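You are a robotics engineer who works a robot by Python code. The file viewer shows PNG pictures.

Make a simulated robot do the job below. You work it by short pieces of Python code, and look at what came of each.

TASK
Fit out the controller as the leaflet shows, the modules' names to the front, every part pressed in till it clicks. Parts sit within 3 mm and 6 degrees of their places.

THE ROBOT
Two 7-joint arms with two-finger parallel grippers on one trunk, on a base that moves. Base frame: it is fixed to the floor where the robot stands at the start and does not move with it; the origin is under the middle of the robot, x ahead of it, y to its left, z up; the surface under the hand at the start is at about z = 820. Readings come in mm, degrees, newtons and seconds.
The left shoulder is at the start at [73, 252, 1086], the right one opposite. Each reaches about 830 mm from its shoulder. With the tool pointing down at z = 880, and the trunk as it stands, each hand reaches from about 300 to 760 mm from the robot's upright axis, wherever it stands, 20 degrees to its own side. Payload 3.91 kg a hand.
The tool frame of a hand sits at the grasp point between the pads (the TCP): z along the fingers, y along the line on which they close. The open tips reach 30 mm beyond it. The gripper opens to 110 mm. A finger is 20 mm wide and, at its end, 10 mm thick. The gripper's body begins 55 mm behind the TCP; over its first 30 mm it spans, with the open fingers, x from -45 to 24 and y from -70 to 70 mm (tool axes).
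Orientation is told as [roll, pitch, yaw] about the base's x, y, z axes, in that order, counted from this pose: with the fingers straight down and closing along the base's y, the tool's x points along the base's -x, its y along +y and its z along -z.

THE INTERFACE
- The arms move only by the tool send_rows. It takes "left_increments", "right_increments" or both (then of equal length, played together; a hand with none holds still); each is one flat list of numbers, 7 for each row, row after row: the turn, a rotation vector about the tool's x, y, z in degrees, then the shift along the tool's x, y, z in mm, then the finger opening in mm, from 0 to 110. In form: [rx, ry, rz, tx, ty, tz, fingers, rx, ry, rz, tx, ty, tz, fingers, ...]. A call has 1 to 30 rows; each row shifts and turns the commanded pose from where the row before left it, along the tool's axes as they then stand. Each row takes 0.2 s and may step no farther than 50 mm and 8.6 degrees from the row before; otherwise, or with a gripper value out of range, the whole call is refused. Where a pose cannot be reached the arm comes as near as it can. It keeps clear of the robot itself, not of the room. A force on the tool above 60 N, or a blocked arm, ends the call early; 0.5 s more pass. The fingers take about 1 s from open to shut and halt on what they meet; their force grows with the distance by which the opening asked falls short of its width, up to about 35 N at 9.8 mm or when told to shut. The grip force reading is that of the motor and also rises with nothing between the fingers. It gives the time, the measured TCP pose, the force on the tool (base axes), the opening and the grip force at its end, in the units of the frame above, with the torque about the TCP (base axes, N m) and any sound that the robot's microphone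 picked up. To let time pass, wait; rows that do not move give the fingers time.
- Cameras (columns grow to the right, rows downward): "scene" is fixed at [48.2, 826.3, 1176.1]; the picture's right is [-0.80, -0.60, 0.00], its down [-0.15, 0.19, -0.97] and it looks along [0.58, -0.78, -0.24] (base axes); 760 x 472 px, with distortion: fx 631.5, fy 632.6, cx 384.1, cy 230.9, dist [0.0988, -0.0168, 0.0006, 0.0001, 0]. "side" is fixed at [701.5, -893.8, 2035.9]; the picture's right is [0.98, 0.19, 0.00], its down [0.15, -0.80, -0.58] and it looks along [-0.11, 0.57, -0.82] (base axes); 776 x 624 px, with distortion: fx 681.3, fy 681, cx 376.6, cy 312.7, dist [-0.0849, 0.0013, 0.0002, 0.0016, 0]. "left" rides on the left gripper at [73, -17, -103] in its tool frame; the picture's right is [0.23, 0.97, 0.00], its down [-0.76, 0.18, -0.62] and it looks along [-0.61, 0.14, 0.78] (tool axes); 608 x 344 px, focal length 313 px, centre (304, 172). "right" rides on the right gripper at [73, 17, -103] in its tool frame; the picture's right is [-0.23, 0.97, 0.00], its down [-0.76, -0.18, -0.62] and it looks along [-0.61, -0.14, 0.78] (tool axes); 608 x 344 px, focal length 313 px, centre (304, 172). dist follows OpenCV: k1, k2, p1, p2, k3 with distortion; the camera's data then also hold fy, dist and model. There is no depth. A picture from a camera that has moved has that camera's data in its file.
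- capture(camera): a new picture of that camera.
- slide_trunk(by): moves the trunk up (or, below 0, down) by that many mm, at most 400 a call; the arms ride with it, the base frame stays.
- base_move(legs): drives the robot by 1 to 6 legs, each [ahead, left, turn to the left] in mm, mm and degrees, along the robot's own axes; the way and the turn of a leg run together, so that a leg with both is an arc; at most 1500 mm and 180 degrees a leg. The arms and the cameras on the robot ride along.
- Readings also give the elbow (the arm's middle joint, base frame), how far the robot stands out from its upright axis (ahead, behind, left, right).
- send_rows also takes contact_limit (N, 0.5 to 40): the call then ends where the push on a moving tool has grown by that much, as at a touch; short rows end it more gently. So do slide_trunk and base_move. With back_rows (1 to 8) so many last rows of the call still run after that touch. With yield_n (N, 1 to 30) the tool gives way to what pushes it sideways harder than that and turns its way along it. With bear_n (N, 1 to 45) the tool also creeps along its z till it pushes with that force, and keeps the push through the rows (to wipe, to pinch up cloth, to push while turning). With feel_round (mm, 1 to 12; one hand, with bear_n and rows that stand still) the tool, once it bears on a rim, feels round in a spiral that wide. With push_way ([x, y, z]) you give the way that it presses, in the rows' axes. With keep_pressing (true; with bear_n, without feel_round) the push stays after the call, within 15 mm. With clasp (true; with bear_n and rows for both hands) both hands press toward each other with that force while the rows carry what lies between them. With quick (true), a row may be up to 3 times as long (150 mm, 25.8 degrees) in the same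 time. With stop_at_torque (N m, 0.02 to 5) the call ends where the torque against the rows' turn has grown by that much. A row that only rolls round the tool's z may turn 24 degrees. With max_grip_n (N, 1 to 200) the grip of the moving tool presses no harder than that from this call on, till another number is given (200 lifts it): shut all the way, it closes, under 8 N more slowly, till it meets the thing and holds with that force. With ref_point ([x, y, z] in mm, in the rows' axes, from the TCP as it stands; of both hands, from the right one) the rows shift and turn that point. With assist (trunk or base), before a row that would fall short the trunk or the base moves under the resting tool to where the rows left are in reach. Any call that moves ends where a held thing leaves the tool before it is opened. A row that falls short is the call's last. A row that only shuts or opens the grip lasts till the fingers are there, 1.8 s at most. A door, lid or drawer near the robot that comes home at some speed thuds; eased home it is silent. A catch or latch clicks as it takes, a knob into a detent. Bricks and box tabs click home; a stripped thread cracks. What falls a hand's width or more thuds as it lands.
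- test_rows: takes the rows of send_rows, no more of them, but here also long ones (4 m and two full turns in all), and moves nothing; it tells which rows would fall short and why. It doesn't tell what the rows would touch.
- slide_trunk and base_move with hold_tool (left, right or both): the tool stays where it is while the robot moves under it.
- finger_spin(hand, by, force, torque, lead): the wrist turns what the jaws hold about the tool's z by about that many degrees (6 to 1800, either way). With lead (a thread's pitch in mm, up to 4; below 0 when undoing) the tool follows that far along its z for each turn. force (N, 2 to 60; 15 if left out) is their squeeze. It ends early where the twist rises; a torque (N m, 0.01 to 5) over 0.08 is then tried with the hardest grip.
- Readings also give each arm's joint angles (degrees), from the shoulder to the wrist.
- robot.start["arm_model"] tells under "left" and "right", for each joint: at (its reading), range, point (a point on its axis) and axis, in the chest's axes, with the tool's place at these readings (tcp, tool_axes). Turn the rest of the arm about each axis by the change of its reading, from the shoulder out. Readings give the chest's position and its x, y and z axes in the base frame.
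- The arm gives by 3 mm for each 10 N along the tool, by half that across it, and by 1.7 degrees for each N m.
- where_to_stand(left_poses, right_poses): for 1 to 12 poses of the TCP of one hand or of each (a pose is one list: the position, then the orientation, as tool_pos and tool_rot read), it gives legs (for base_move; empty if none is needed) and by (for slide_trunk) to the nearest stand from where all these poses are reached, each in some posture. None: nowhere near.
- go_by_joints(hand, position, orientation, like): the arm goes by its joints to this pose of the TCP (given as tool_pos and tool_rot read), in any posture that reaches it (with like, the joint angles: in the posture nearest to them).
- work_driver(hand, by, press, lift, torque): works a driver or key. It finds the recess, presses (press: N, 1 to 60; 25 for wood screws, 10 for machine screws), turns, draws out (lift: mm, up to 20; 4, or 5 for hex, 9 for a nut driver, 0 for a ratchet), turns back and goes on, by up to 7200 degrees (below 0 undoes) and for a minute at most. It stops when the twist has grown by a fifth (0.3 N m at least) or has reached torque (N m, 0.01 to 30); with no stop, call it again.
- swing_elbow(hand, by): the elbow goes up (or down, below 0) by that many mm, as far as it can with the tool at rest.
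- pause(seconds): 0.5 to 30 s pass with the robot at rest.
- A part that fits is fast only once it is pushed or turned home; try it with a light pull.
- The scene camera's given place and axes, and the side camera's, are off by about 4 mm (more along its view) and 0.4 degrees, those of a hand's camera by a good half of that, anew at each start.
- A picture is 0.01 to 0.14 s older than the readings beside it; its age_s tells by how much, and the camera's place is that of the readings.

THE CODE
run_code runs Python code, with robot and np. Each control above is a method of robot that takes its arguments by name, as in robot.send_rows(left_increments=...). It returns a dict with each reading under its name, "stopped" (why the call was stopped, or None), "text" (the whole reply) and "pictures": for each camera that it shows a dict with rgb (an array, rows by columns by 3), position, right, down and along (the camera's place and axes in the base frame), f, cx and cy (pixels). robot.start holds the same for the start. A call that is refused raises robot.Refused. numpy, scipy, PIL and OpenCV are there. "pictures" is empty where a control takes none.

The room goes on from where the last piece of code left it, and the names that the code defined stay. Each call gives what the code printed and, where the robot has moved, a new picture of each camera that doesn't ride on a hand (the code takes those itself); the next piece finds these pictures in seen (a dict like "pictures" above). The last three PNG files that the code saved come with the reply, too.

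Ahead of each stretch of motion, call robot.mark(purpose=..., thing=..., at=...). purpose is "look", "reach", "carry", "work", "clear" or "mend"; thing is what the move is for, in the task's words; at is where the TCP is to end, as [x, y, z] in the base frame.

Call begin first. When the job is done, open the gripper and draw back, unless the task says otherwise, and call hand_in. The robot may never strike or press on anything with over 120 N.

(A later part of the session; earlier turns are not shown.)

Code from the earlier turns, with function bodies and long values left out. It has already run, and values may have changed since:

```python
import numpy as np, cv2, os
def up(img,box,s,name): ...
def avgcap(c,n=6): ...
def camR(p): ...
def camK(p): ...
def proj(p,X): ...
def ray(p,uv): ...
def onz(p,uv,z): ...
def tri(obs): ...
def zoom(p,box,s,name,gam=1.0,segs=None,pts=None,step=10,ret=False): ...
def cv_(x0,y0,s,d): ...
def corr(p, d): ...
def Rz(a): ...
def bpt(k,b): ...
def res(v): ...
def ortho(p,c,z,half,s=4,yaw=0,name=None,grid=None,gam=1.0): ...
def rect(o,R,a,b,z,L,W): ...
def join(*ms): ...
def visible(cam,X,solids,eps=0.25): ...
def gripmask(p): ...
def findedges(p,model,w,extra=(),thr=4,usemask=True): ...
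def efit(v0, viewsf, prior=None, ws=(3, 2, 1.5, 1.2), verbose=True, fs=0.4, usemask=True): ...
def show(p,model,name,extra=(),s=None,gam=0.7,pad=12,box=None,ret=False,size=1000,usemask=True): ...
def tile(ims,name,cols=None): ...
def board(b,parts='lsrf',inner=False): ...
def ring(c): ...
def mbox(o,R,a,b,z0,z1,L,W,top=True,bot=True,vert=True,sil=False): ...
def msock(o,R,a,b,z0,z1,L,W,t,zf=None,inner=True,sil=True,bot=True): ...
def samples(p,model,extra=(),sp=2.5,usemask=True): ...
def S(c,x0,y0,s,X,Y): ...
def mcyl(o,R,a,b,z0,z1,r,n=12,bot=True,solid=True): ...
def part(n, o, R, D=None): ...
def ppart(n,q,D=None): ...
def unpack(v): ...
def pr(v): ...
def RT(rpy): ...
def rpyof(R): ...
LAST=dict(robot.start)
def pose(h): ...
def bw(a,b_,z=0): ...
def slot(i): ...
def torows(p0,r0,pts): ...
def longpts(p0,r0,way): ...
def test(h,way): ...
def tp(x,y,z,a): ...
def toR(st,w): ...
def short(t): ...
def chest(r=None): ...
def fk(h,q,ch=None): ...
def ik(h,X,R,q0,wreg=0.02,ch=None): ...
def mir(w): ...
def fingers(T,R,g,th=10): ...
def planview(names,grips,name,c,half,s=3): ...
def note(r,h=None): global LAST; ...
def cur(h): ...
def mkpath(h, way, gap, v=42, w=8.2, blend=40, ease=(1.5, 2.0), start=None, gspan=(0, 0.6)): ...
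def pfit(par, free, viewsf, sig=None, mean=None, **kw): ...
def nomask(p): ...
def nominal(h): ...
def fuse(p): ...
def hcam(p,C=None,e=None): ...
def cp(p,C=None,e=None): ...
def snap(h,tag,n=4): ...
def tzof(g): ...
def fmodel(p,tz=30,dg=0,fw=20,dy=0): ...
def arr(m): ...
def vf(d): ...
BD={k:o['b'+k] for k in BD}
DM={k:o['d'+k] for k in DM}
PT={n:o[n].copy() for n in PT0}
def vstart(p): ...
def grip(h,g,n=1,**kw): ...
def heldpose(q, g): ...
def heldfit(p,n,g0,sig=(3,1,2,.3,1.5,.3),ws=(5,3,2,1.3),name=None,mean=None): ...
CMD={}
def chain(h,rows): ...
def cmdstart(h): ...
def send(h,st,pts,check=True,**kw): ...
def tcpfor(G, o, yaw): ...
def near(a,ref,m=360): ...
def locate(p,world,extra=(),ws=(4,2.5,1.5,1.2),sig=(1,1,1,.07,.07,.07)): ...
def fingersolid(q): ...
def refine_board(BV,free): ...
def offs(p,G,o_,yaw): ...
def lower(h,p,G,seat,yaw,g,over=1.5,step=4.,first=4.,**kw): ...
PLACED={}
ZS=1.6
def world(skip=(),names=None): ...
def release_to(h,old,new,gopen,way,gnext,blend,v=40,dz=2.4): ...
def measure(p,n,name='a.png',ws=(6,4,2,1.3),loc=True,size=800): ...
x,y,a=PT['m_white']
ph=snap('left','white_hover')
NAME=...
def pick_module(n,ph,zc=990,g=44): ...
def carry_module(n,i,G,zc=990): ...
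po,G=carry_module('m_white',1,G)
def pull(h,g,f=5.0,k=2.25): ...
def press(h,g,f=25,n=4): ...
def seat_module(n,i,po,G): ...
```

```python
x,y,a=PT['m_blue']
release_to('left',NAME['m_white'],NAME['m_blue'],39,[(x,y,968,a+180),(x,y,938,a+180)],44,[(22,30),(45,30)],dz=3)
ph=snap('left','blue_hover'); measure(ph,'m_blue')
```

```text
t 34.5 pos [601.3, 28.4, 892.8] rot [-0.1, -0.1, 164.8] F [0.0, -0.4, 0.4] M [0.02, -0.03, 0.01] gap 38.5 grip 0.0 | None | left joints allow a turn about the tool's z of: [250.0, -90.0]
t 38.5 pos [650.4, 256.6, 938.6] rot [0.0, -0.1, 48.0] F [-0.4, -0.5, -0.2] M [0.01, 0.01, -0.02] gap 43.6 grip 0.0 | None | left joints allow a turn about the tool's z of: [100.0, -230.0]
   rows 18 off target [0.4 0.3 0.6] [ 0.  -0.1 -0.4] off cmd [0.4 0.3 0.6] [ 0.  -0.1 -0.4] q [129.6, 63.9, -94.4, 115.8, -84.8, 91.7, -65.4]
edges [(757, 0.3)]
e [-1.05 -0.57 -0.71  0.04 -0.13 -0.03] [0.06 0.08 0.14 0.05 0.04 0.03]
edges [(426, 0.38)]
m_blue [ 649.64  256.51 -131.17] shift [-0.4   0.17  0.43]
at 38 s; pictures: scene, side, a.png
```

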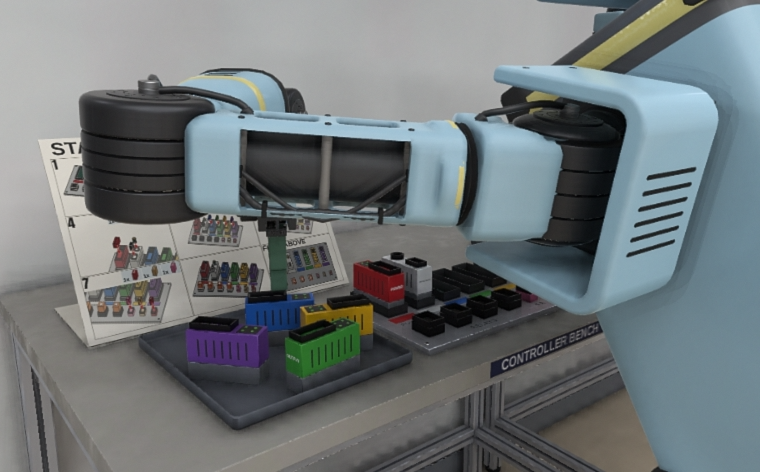

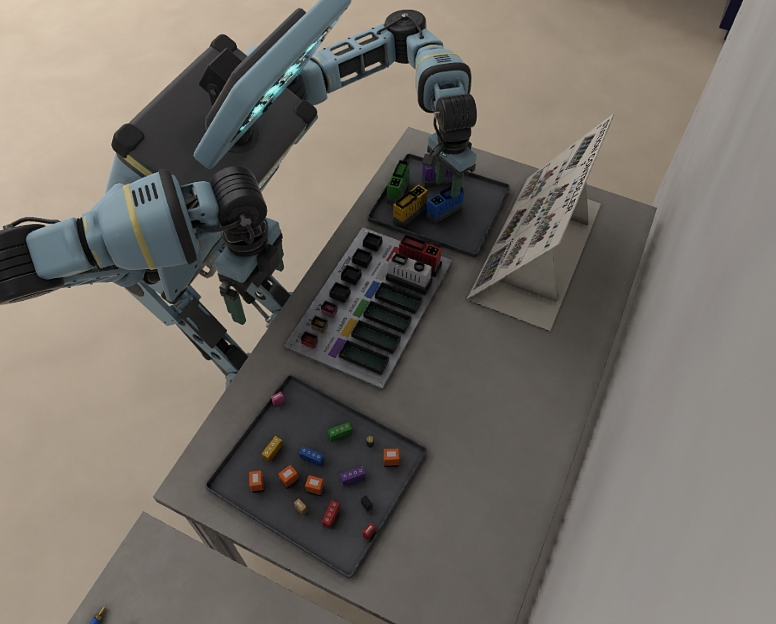

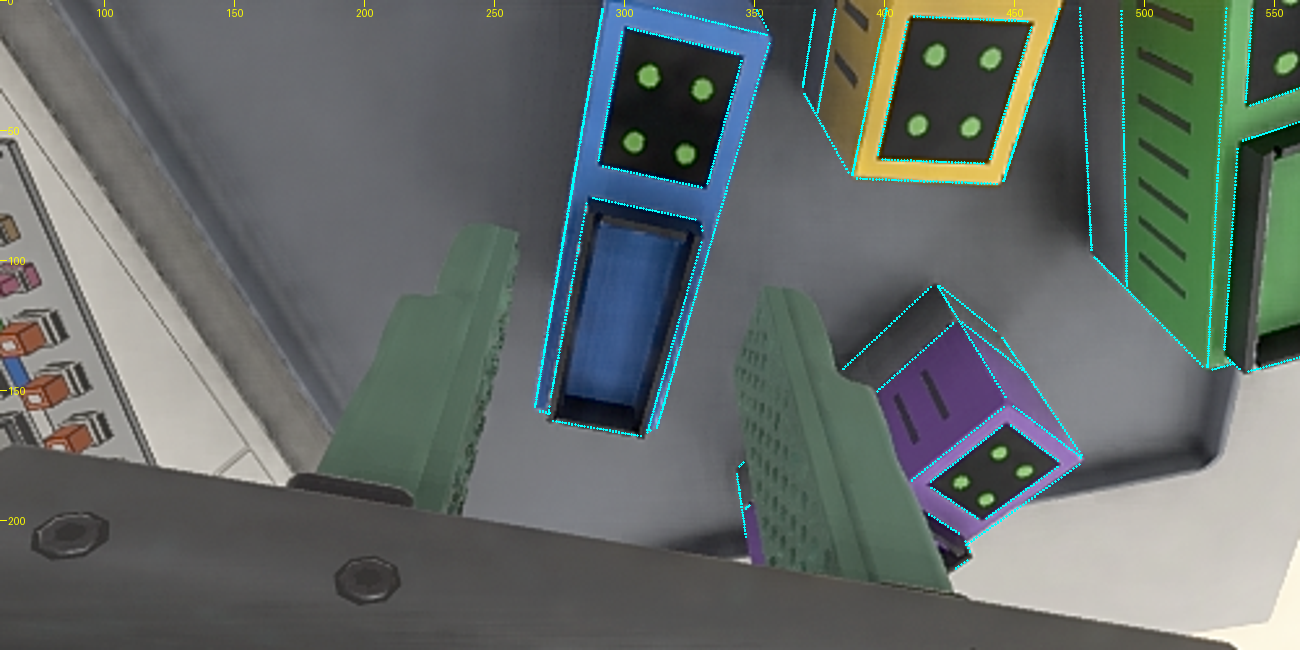

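```python
G=pick_module('m_blue',ph)
po,G=carry_module('m_blue',2,G)
```

```text
t 39.8 pos [651.1, 257.6, 885.5] rot [0.1, -0.1, 48.9] F [0.2, 0.3, 0.4] M [0.0, -0.01, 0.02] gap 43.6 grip 0.1 | None | left joints allow a turn about the tool's z of: [100.0, -230.0]
   rows 5 off target [ 1.5  1.1 -0.5] [ 0.1  -0.1   0.07] off cmd [ 1.7  1.3 -1.2] [ 0.05 -0.38 -0.34] q [127.2, 63.9, -99.7, 116.1, -89.2, 85.5, -64.3]
t 40.6 pos [651.2, 257.6, 885.7] rot [0.1, -0.1, 48.9] F [-0.4, -0.5, 0.1] M [-0.01, -0.03, -0.01] gap 29.9 grip 35.0 | None | left joints allow a turn about the tool's z of: [100.0, -230.0]
edges [(482, 0.26)]
held [ -0.44  -0.17 -62.3    0.17   0.08 179.81] [0.1  0.04 0.13 0.05 0.09 0.05]
t 45.3 pos [587.0, -25.5, 908.0] rot [-0.2, 0.2, 165.0] F [-0.5, 0.1, -1.8] M [0.01, -0.05, -0.02] gap 29.9 grip 34.8 | None | left joints allow a turn about the tool's z of: [250.0, -120.0]
   rows 21 off target [ 1.2 -0.4 -1.9] [-0.2   0.2  -0.31] off cmd [ 1.2 -0.4 -1.9] [-0.2   0.2  -0.31] q [135.4, 16.5, -105.0, 100.8, -78.2, 77.3, 81.0]
edges [(433, 0.27)]
held [ -0.43  -0.33 -62.26   0.28   0.12 179.71] [0.07 0.05 0.14 0.05 0.08 0.06]
edges [(1215, 0.32)]
e [ 0.42 -0.36  1.03 -0.04 -0.11  0.  ] [0.04 0.04 0.04 0.02 0.03 0.02]
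part - seat (board axes) [ 2.09  0.62 17.54] angles [ 0.45 -0.13 -0.41]
at 45 s; pictures: scene, side, a.png
```

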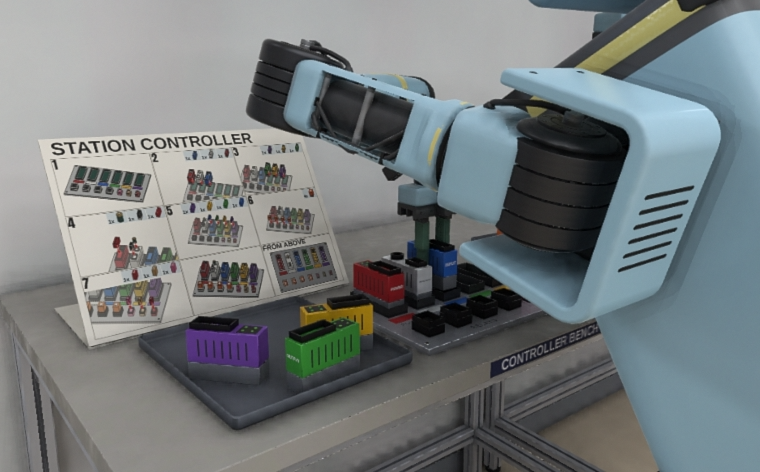

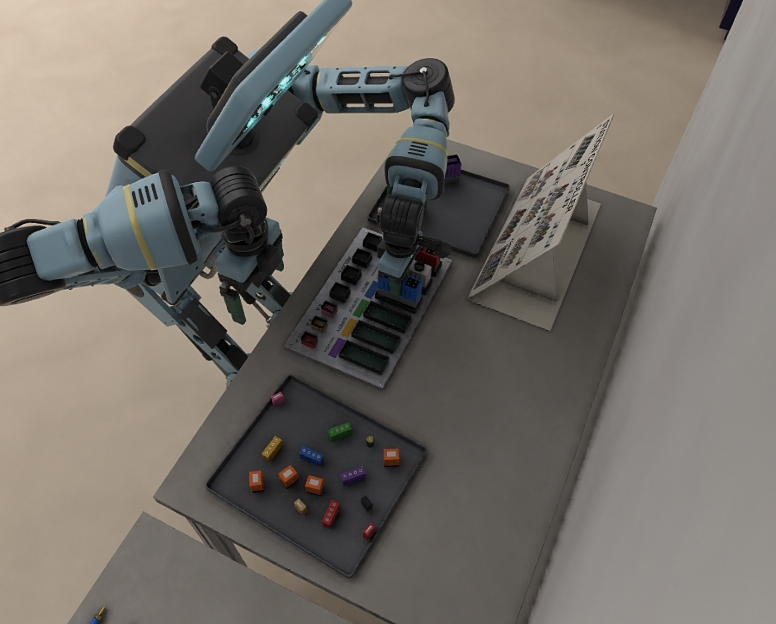

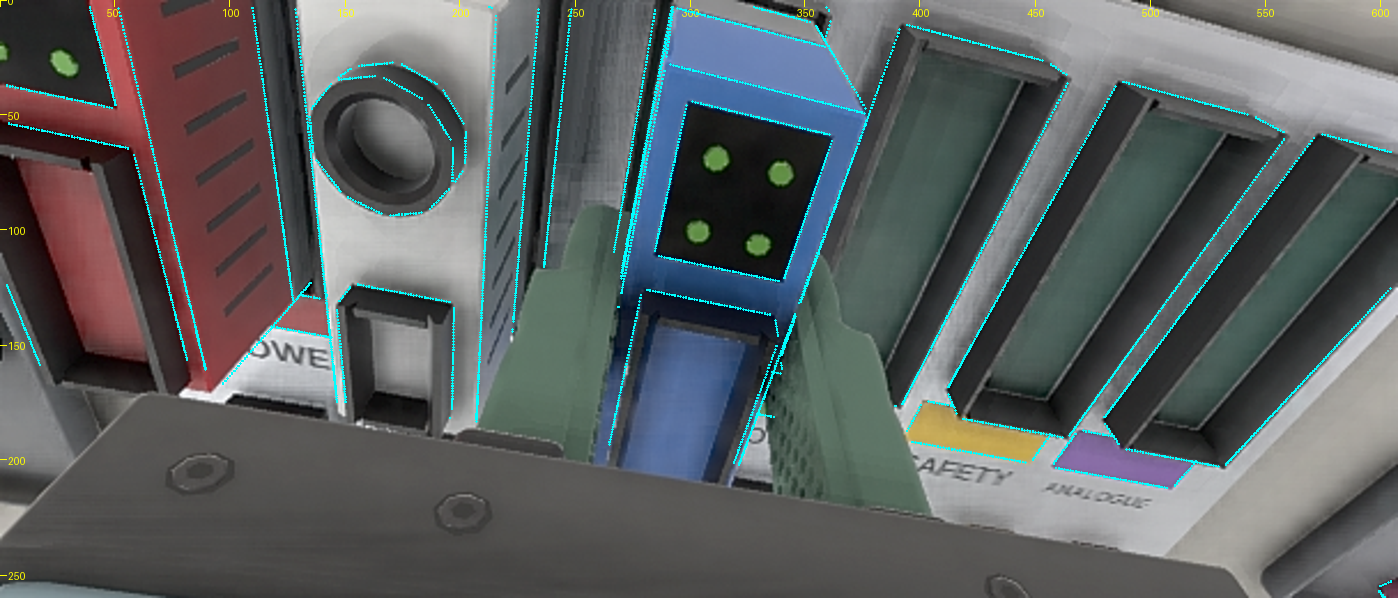

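```python
def seat_module(n,i,po,G):
    seat=slot(i)+[0,0,ZS]; T,_=tcpfor(G,seat,BD['yaw'])
    robot.mark(purpose='work',thing=NAME[n]+' into its slot',at=[float(x) for x in T])
    above=cp(po)['T'][2]-T[2]+ZS-BD['sH']
    r,T,ya=lower('left',po,G,seat,BD['yaw'],15,over=-5,first=max(.5,above-2.5),contact_limit=10)
    assert r['left_tool_pos'][2]-T[2]<9,'on the rim'
    r=press('left',15)
    assert 'heard' in r['text'],'no click'
    p=snap('left',n+'_in'); G2=heldfit(p,n,G); locate(p,world(skip=[n]),part(n,*heldpose(cp(p),G2))[1]); offs(p,G2,seat,BD['yaw'])
    robot.mark(purpose='work',thing=NAME[n]+': light pull',at=[float(x) for x in T])
    r,rise=pull('left',15,4.5)
    PT[n]=PLACED[n]=np.r_[seat[:2],BD['yaw'],seat[2]]
seat_module('m_blue',2,po,G)
```

```text
t 46.5 pos [585.0, -24.7, 898.2] rot [0.1, -0.2, 165.4] F [1.0, 0.4, 3.0] M [0.02, 0.0, -0.03] gap 29.9 grip 35.8 | None | left joints allow a turn about the tool's z of: [250.0, -90.0]
   rows 4 off target [-0.7  0.5  0.8] [ 0.1  -0.2  -0.01] off cmd [ 1.2  0.4 -0.7] [-0.07  0.06 -0.32] q [134.4, 16.6, -105.4, 101.3, -79.0, 76.4, 81.8]
   above seat 5.8 seat TCP [585.72 -25.24 892.42]
t 47.6 pos [585.6, -24.0, 893.4] rot [0.0, -0.2, 165.5] F [3.0, 2.6, 17.2] M [0.23, 0.12, -0.04] gap 29.9 grip 34.6 | None | left joints allow a turn about the tool's z of: [250.0, -90.0] / heard: snap
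   mean [1.89, 1.57, 11.8]
edges [(436, 0.28)]
held [ -0.52  -0.26 -62.34   0.23  -0.01 179.73] [0.08 0.05 0.14 0.05 0.09 0.06]
edges [(1125, 0.31)]
e [ 0.96 -0.27  0.39 -0.07 -0.11  0.01] [0.03 0.04 0.04 0.02 0.03 0.02]
part - seat (board axes) [0.18 0.47 0.12] angles [0.19 0.   0.11]
t 48.9 pos [585.7, -23.9, 893.4] rot [0.1, -0.2, 165.5] F [4.1, -2.5, -0.9] M [0.06, 0.0, 0.01] gap 29.9 grip 34.8 | None | left joints allow a turn about the tool's z of: [250.0, -90.0]
   pull: mean force [3.5, -1.92, -2.06] rise 0.0
at 49 s; pictures: scene, side
```

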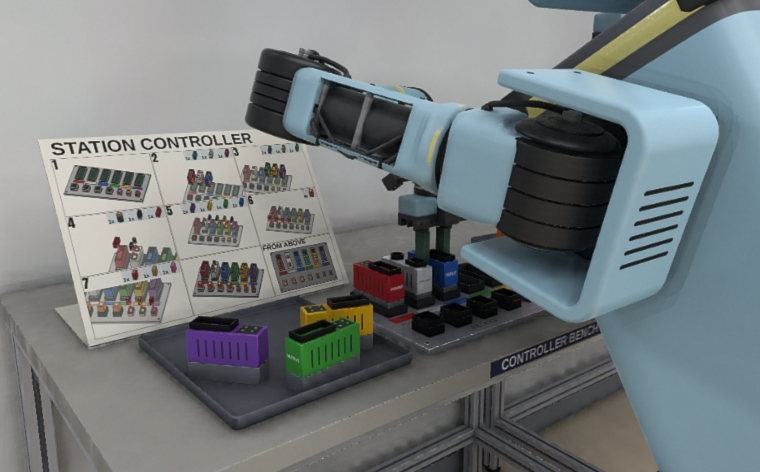

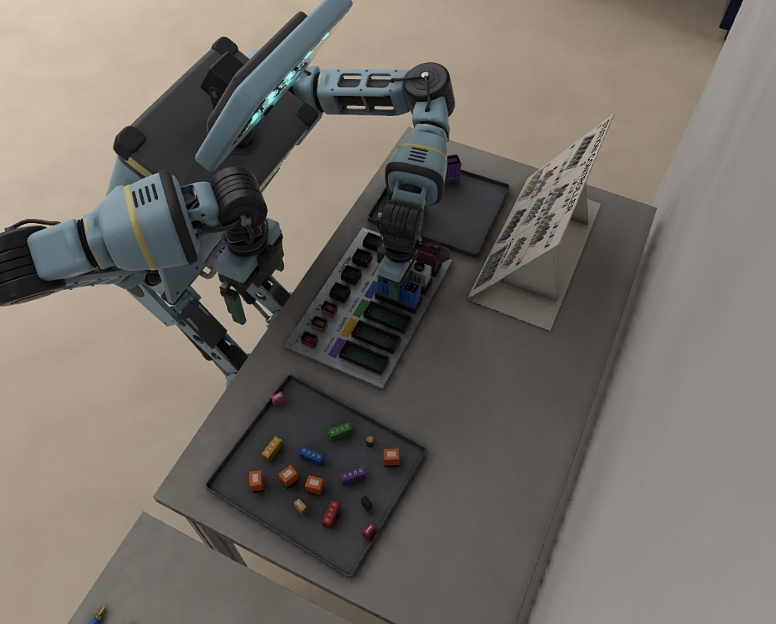

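```python
def pull(h,g,f=5.5,k=2.2,fmin=3.5):
    z0=LAST[h+'_tool_pos'][2]; F=LAST[h+'_wrist_force'][2]
    for it in range(2):
        d=(F+f)/k; ws=(.4,.35,.25,0,0,0) if d>4 else (1,0,0,0)
        r=robot.send_rows(**{h+'_increments':sum([[0,0,0,0,0,-d*w,float(g)] for w in ws],[])}); note(r,h)
        rise=r[h+'_tool_pos'][2]-z0; F=r[h+'_mean force'][2]
        print('   pull: mean force',r.get(h+'_mean force'),'rise',round(rise,1))
        if F<-fmin or rise>1.2: break
    return r,rise
r,rise=pull('left',15,4.5); assert rise<.8
x,y,a=PT['m_green']
release_to('left',NAME['m_blue'],NAME['m_green'],39,[(x,y,968,a+180),(x,y,938,a+180)],44,[(22,30),(45,30)],dz=1.5)
ph=snap('left','green_hover'); measure(ph,'m_green')
```

```text
t 49.8 pos [585.7, -23.8, 893.5] rot [0.2, -0.2, 165.5] F [2.2, -1.9, -6.7] M [-0.03, -0.05, 0.03] gap 29.9 grip 35.1 | None | left joints allow a turn about the tool's z of: [250.0, -90.0]
   pull: mean force [1.99, -3.05, -6.66] rise 0.1
t 50.8 pos [584.0, -23.4, 892.7] rot [0.2, -0.2, 165.4] F [0.6, -0.7, 0.1] M [0.02, 0.0, 0.01] gap 38.5 grip 0.0 | None | left joints allow a turn about the tool's z of: [250.0, -90.0]
t 54.2 pos [525.5, 301.7, 938.4] rot [0.2, -0.1, 82.6] F [0.6, -1.1, -0.5] M [-0.01, 0.03, -0.01] gap 43.7 grip 0.1 | None | left joints allow a turn about the tool's z of: [150.0, -190.0]
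   rows 15 off target [-3.  -1.5  0.4] [ 0.2 -0.1  0.1] off cmd [-3.  -1.5  0.4] [ 0.2 -0.1  0.1] q [136.9, 82.0, -97.3, 141.8, -81.6, 93.8, -22.7]
edges [(329, 0.19)]
e [-0.26 -0.34 -0.23  0.06  0.02  0.03] [0.1  0.1  0.25 0.06 0.06 0.03]
edges [(382, 0.29)]
m_green [528.45 303.22 -97.23] shift [-0.07 -0.03  0.27]
at 54 s; pictures: scene, side, a.png
```

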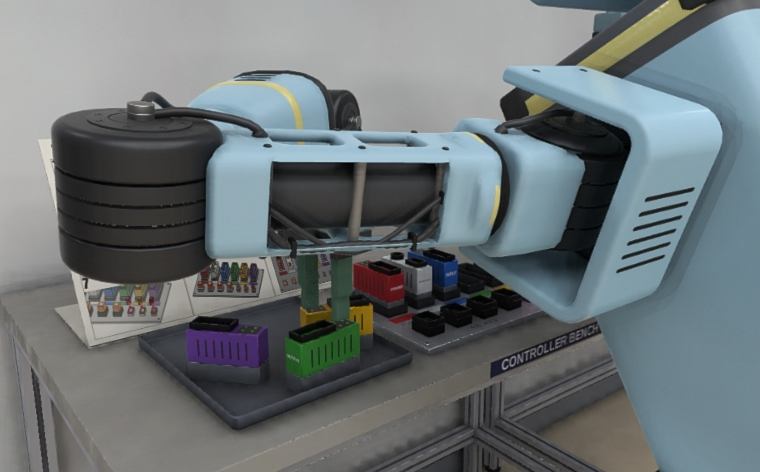

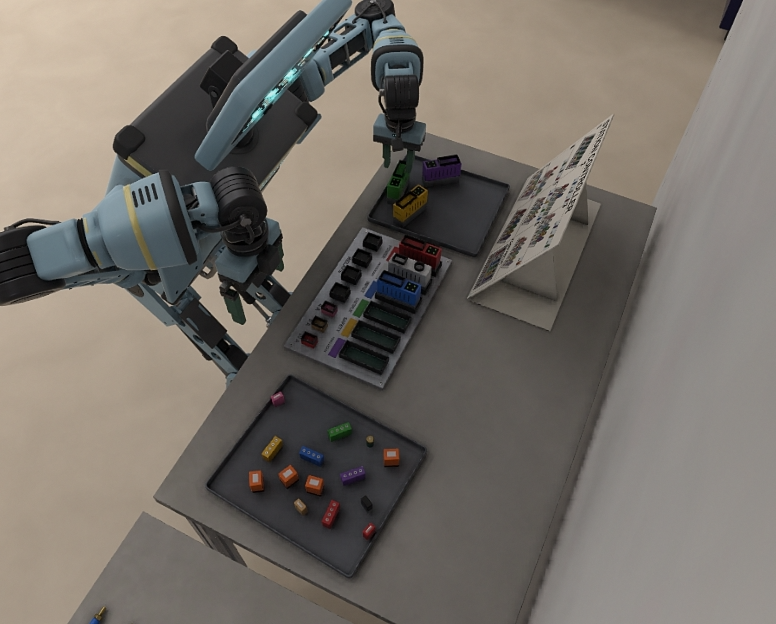

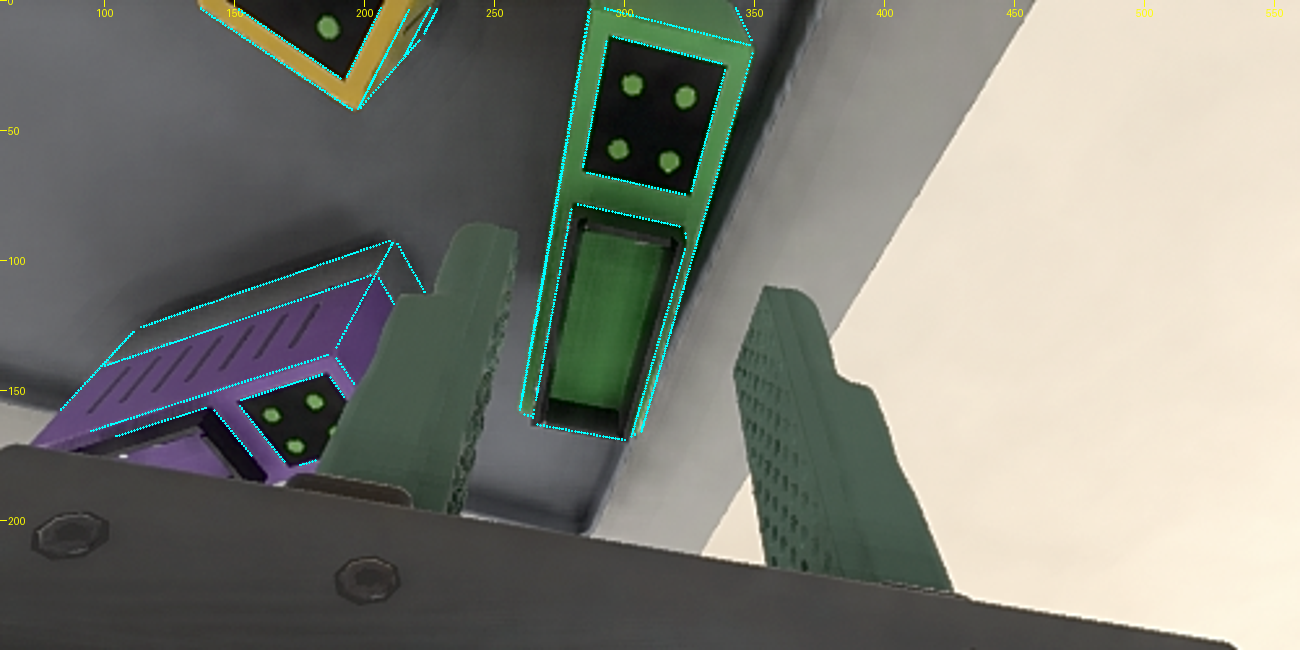

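```python
def release_to(h,old,new,gopen,way,gnext,blend,v=40):
    p,r=cur(h)
    robot.mark(purpose='clear',thing=old,at=[float(p[0]),float(p[1]),float(p[2]+45)])
    grip(h,gopen); p,r=cur(h); p=p+[0,0,1.0]
    robot.mark(purpose='reach',thing=new,at=[float(x) for x in way[-1][:3]])
    st,pts=mkpath(h,[(p[0],p[1],way[0][2],r[2])]+way,(gopen,gnext),v=v,blend=blend,start=(p,r),ease=(2,2.5),gspan=(.35,.75))
    CMD[h]=(p,RT(r)); return send(h,st,pts)
G=pick_module('m_green',ph)
po,G=carry_module('m_green',3,G)
```

```text
t 55.7 pos [529.1, 306.8, 888.0] rot [-0.2, 0.2, 82.5] F [0.9, -0.6, -0.3] M [0.01, -0.03, 0.01] gap 43.7 grip 0.1 | None | left joints allow a turn about the tool's z of: [140.0, -190.0]
   rows 5 off target [0.6 3.6 2. ] [-0.2   0.2  -0.27] off cmd [-2.   2.2  1.6] [ 0.03 -0.01 -0.13] q [129.3, 83.2, -101.3, 141.9, -91.6, 87.3, -23.9]
t 56.2 pos [529.0, 306.8, 888.0] rot [-0.2, 0.2, 82.5] F [0.5, -0.5, -0.2] M [0.02, -0.03, -0.02] gap 29.9 grip 35.5 | None | left joints allow a turn about the tool's z of: [140.0, -190.0]
edges [(406, 0.27)]
held [ -2.67  -0.06 -63.41   0.12  -0.24 180.22] [0.18 0.05 0.16 0.06 0.16 0.07]
t 60.0 pos [568.2, -79.9, 910.1] rot [-0.3, -0.1, 165.1] F [-0.5, 0.2, -1.4] M [0.0, 0.0, 0.0] gap 29.9 grip 34.7 | None | left joints allow a turn about the tool's z of: [250.0, -110.0]
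   rows 17 off target [-1.1 -1.4 -0.9] [-0.3  -0.1   0.19] off cmd [-1.1 -1.4 -0.9] [-0.3  -0.1   0.19] q [136.6, 6.6, -105.4, 93.5, -74.8, 76.3, 82.8]
edges [(364, 0.24)]
held [ -2.75  -0.17 -63.13   0.1   -0.14 180.06] [0.09 0.05 0.15 0.06 0.09 0.06]
edges [(1127, 0.38)]
e [ 0.05 -0.46  0.47  0.18  0.04  0.01] [0.04 0.04 0.04 0.02 0.03 0.01]
part - seat (board axes) [-0.99 -1.86 18.45] angles [ 0.55 -0.03  0.04]
at 60 s; pictures: scene, side, a.png
```

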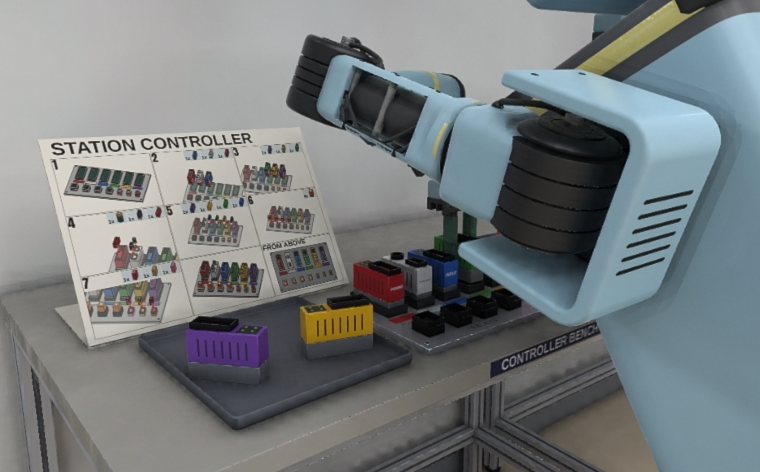

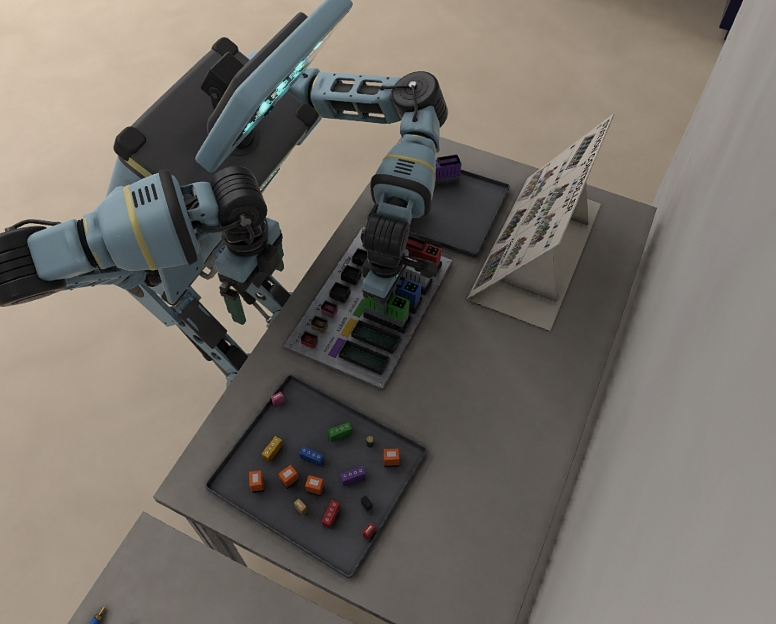

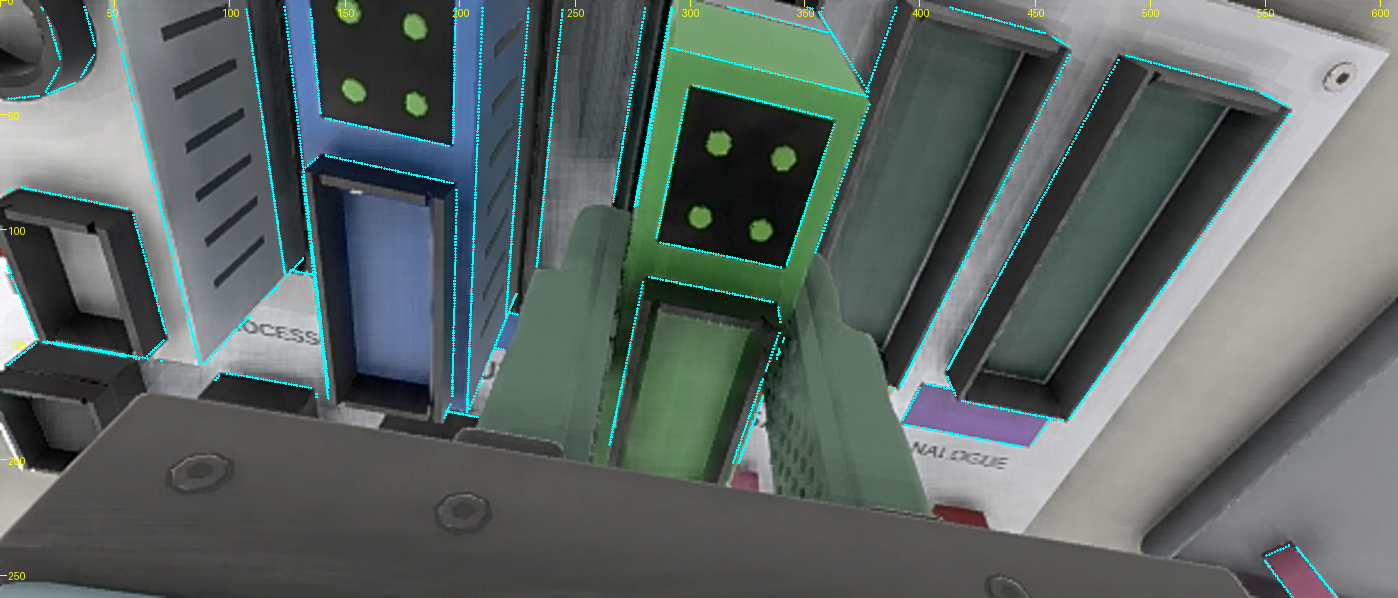

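```python
def seat_module(n,i,po,G):
    seat=slot(i)+[0,0,ZS]; T,_=tcpfor(G,seat,BD['yaw'])
    robot.mark(purpose='work',thing=NAME[n]+' into its slot',at=[float(x) for x in T])
    above=cp(po)['T'][2]-T[2]+ZS-BD['sH']
    r,T,ya=lower('left',po,G,seat,BD['yaw'],15,over=-5,first=max(.5,above-2.5),contact_limit=10)
    assert r['left_tool_pos'][2]-T[2]<9,'on the rim'
    r=press('left',15)
    assert 'heard' in r['text'],'no click'
    p=snap('left',n+'_in'); G2=heldfit(p,n,G); locate(p,world(skip=[n]),part(n,*heldpose(cp(p),G2))[1]); offs(p,G2,seat,BD['yaw'])
    robot.mark(purpose='work',thing=NAME[n]+': light pull',at=[float(x) for x in T])
    r,rise=pull('left',15); assert rise<.8 and r['left_mean force'][2]<-3
    PT[n]=PLACED[n]=np.r_[seat[:2],BD['yaw'],seat[2]]
seat_module('m_green',3,po,G)
x,y,a=PT['m_yellow']
release_to('left',NAME['m_green'],NAME['m_yellow'],39,[(x,y,968,a+180),(x,y,938,a+180)],46,[(22,30),(45,30)])
ph=snap('left','yellow_hover'); measure(ph,'m_yellow')
```

```text
t 61.2 pos [569.1, -77.9, 900.2] rot [0.2, 0.0, 165.1] F [-0.7, 0.7, 2.0] M [0.01, 0.06, -0.03] gap 29.9 grip 34.9 | None | left joints allow a turn about the tool's z of: [250.0, -110.0]
   rows 4 off target [-0.   0.7  1.9] [0.2  0.   0.03] off cmd [-1.6 -1.3  1.1] [-0.25 -0.1   0.23] q [135.7, 7.2, -105.9, 94.0, -75.9, 75.1, 82.8]
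   above seat 6.9 seat TCP [569.14 -78.62 893.3 ]
t 62.2 pos [568.9, -77.5, 893.3] rot [0.2, 0.2, 165.1] F [-0.5, 3.1, 17.0] M [0.26, 0.0, 0.01] gap 29.9 grip 35.5 | None | left joints allow a turn about the tool's z of: [250.0, -90.0] / heard: snap
   mean [-0.71, 2.17, 11.39]
edges [(363, 0.27)]
held [ -2.03  -0.32 -63.41   0.26   0.37 179.79] [0.09 0.06 0.15 0.06 0.09 0.07]
edges [(1031, 0.35)]
e [ 0.81 -0.24  0.4   0.28 -0.06  0.02] [0.03 0.03 0.04 0.02 0.04 0.01]
part - seat (board axes) [-0.16  0.54 -0.35] angles [ 0.39  0.23 -0.2 ]
t 63.5 pos [568.9, -77.5, 893.3] rot [0.1, 0.2, 165.1] F [-1.9, 1.9, -2.6] M [0.06, -0.08, 0.09] gap 29.9 grip 35.2 | None | left joints allow a turn about the tool's z of: [250.0, -90.0]
   pull: mean force [-1.77, 1.26, -2.48] rise 0.0
t 64.4 pos [568.9, -77.5, 893.3] rot [0.1, 0.1, 165.1] F [-2.2, 0.9, -7.1] M [0.08, -0.13, 0.07] gap 29.9 grip 34.9 | None | left joints allow a turn about the tool's z of: [250.0, -90.0]
   pull: mean force [-1.58, 2.06, -6.93] rise 0.0
t 65.4 pos [569.0, -77.6, 893.5] rot [0.1, 0.2, 165.1] F [0.1, -0.2, -0.4] M [-0.01, 0.02, -0.02] gap 39.1 grip 0.1 | None | left joints allow a turn about the tool's z of: [250.0, -90.0]
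t 68.5 pos [570.6, 234.4, 939.6] rot [0.1, -0.2, -121.5] F [0.0, 0.1, -0.5] M [0.02, -0.01, -0.01] gap 45.7 grip 0.1 | None | left joints allow a turn about the tool's z of: [310.0, -30.0]
   rows 14 off target [1.3 1.5 1.6] [ 0.1  -0.2  -0.33] off cmd [1.3 1.5 1.6] [ 0.1  -0.2  -0.33] q [148.7, 63.9, -113.0, 131.9, -79.2, 83.7, 138.3]
edges [(101, 0.24)]
e [ 0.63  1.03  1.46 -0.01 -0.03 -0.02] [0.23 0.35 0.41 0.07 0.06 0.06]
edges [(423, 0.31)]
m_yellow [569.24 233.42  58.43] shift [-0.02  0.49 -0.4 ]
at 69 s; pictures: scene, side, a.png
```

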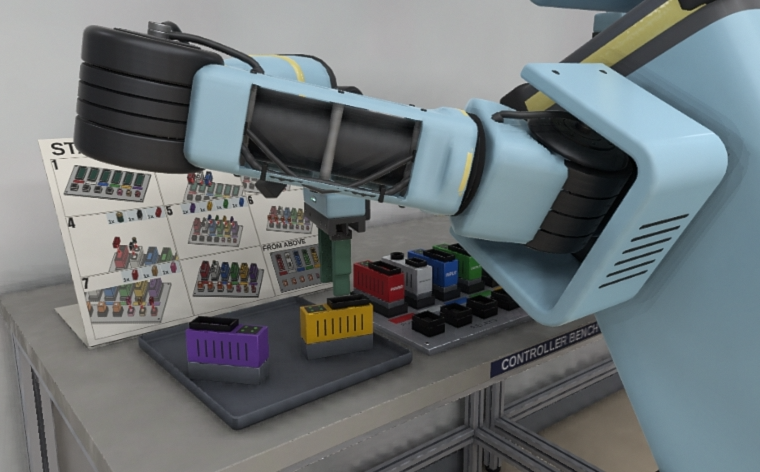

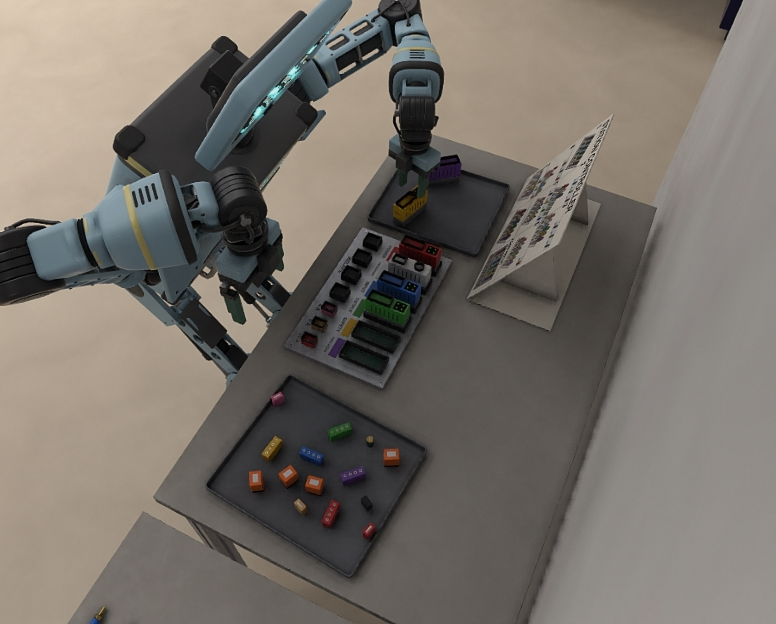

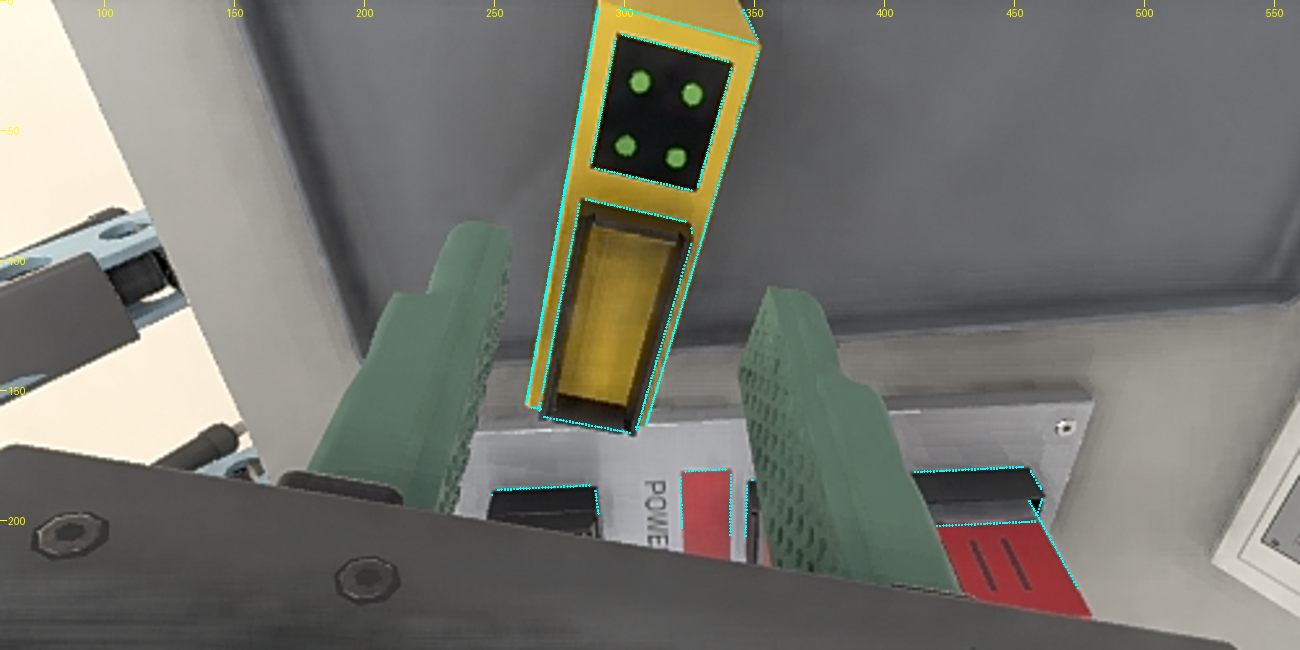

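```python
pull.__defaults__=(5.5,2.0,3.0)
G=pick_module('m_yellow',ph,g=46)
po,G=carry_module('m_yellow',4,G)
```

```text
t 69.9 pos [568.7, 231.6, 886.7] rot [-0.3, -0.1, -121.5] F [0.5, -0.6, -0.7] M [0.01, 0.03, -0.02] gap 45.7 grip 0.0 | None | left joints allow a turn about the tool's z of: [310.0, -30.0]
   rows 5 off target [-0.5 -1.8  0.7] [-0.3  -0.1   0.07] off cmd [ 1.2 -0.4  3.5] [-0.14 -0.38 -0.24] q [144.6, 62.5, -118.5, 132.8, -86.7, 77.6, 140.4]
t 70.5 pos [567.8, 231.1, 884.2] rot [-0.1, 0.2, -121.5] F [-0.9, -0.3, 0.6] M [0.03, -0.02, -0.03] gap 29.6 grip 34.6 | None | left joints allow a turn about the tool's z of: [310.0, -30.0]
edges [(444, 0.26)]
held [ -1.7    0.13 -60.5   -0.11   0.36 180.23] [0.06 0.04 0.14 0.05 0.07 0.06]
t 74.0 pos [555.8, -135.8, 910.2] rot [0.3, -0.2, 164.7] F [-1.0, 1.2, -1.8] M [0.01, 0.03, 0.0] gap 29.6 grip 35.0 | None | left joints allow a turn about the tool's z of: [250.0, -90.0]
   rows 16 off target [-0.1 -3.1  2.1] [ 0.3 -0.2 -0.2] off cmd [-0.1 -3.1  2.1] [ 0.3 -0.2 -0.2] q [131.9, -1.9, -100.1, 82.9, -77.5, 81.0, 82.4]
edges [(444, 0.25)]
held [ -1.69   0.05 -60.44  -0.07   0.36 180.2 ] [0.07 0.04 0.14 0.05 0.07 0.06]
edges [(836, 0.32)]
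e [ 0.16  0.16  0.41  0.05 -0.06  0.16] [0.05 0.04 0.05 0.03 0.04 0.02]
part - seat (board axes) [ 1.31 -3.02 21.28] angles [-0.31  0.53 -0.06]
at 74 s; pictures: scene, side, a.png
```

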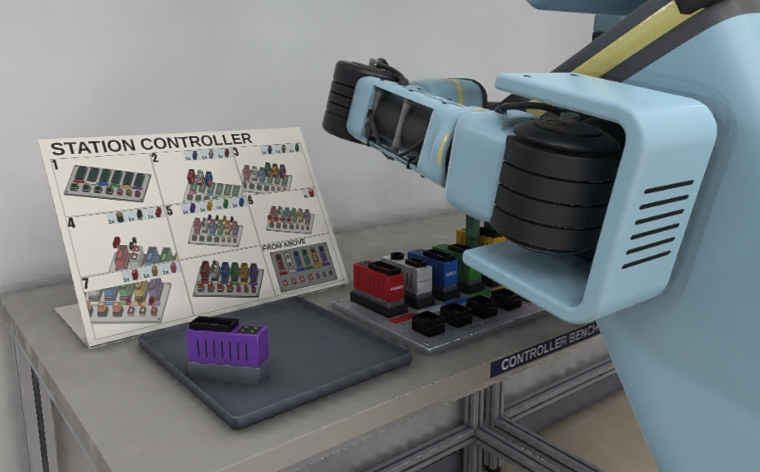

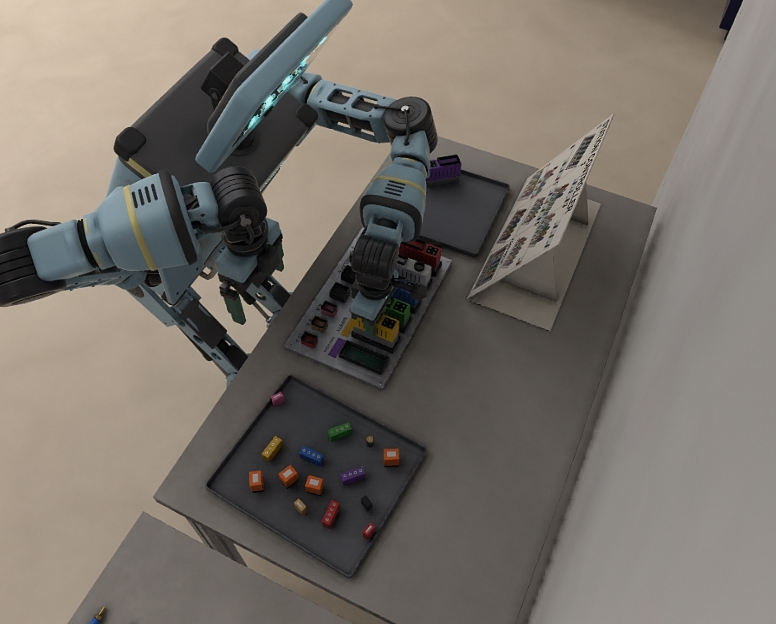

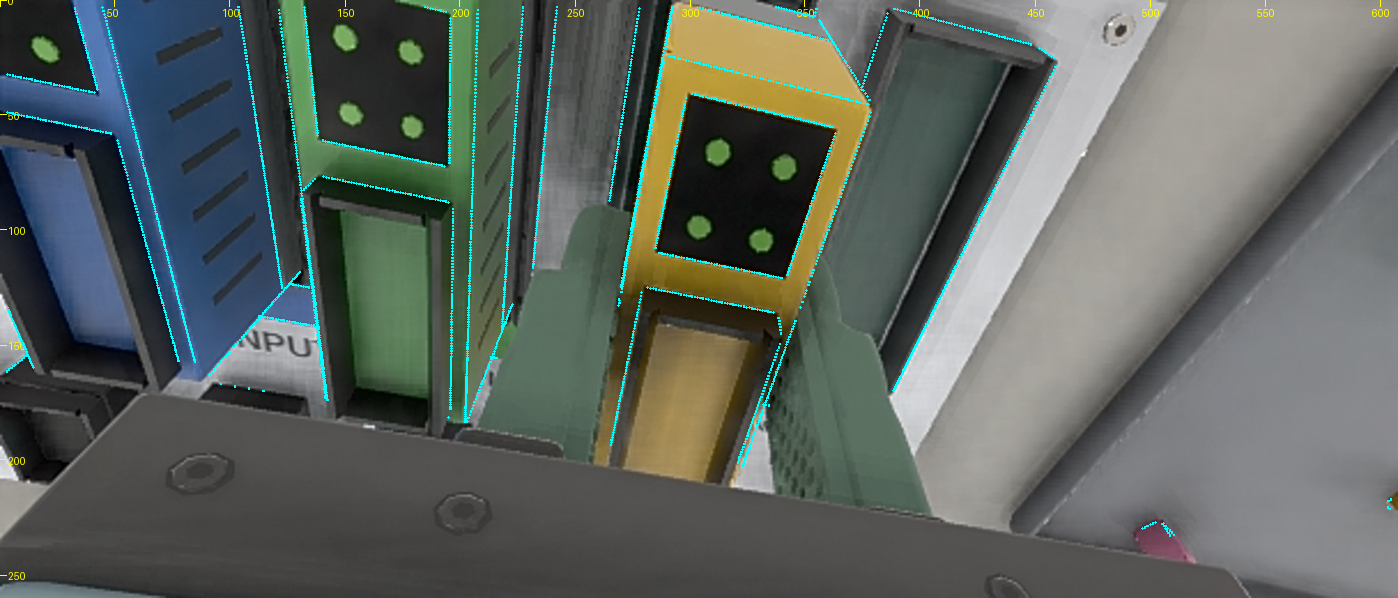

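```python
print(po['T'],po['Tm'])
seat_module('m_yellow',4,po,G)
x,y,a=PT['m_purple']
release_to('left',NAME['m_yellow'],NAME['m_purple'],39,[(x,y,968,a+180),(x,y,938,a+180)],48,[(22,30),(45,30)])
ph=snap('left','purple_hover'); measure(ph,'m_purple',loc=False)
```

```text
[ 555.8 -135.8  910.2] [ 556.4  -136.01  909.88]
t 75.2 pos [554.3, -133.3, 897.0] rot [0.2, 0.3, 164.7] F [-0.6, -2.8, 3.2] M [-0.15, 0.0, -0.05] gap 29.6 grip 35.1 | None | left joints allow a turn about the tool's z of: [250.0, -90.0]
   rows 4 off target [-1.5 -0.5  1.4] [ 0.2   0.3  -0.22] off cmd [-0.9 -3.7  3.6] [ 0.43  0.14 -0.26] q [130.9, -1.4, -101.1, 84.4, -79.0, 79.6, 83.3]
   above seat 6.4 seat TCP [ 555.85 -132.8   890.61]
t 76.3 pos [554.3, -131.4, 890.8] rot [0.2, 0.4, 164.7] F [-0.7, -2.1, 18.6] M [0.07, 0.04, -0.03] gap 29.6 grip 34.9 | None | left joints allow a turn about the tool's z of: [250.0, -90.0] / heard: snap
   mean [-0.59, -2.16, 12.6]
edges [(430, 0.26)]
held [ -1.69   0.03 -60.51  -0.05   0.34 180.11] [0.08 0.05 0.14 0.05 0.08 0.06]
edges [(739, 0.31)]
e [ 0.89 -0.48 -0.13  0.01 -0.06  0.11] [0.03 0.03 0.04 0.03 0.04 0.03]
part - seat (board axes) [ 0.02  0.42 -0.25] angles [-0.2  -0.09 -0.19]
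t 77.6 pos [554.3, -131.5, 890.8] rot [0.1, 0.4, 164.7] F [-0.6, -4.3, -5.8] M [-0.15, -0.05, 0.03] gap 29.6 grip 35.2 | None | left joints allow a turn about the tool's z of: [250.0, -90.0]
   pull: mean force [-0.41, -4.5, -6.4] rise 0.0
t 78.6 pos [554.2, -131.1, 891.0] rot [0.1, 0.4, 164.7] F [0.6, -0.5, -0.9] M [0.0, -0.01, -0.01] gap 38.6 grip 0.1 | None | left joints allow a turn about the tool's z of: [250.0, -90.0]
t 83.5 pos [624.9, 363.1, 940.3] rot [0.2, 0.2, 25.0] F [0.5, 0.0, -0.2] M [0.0, 0.01, 0.01] gap 47.8 grip 0.1 | None | left joints allow a turn about the tool's z of: [70.0, -270.0]
   rows 22 off target [-0.6 -2.   2.3] [0.2  0.2  0.33] off cmd [-0.6 -2.   2.3] [0.2  0.2  0.33] q [128.9, 82.2, -89.6, 120.0, -84.8, 96.8, -102.1]
edges [(424, 0.25)]
m_purple [ 625.99  364.53 -155.53] shift [ 0.53 -0.56 -0.2 ]
at 83 s; pictures: scene, side, a.png
```

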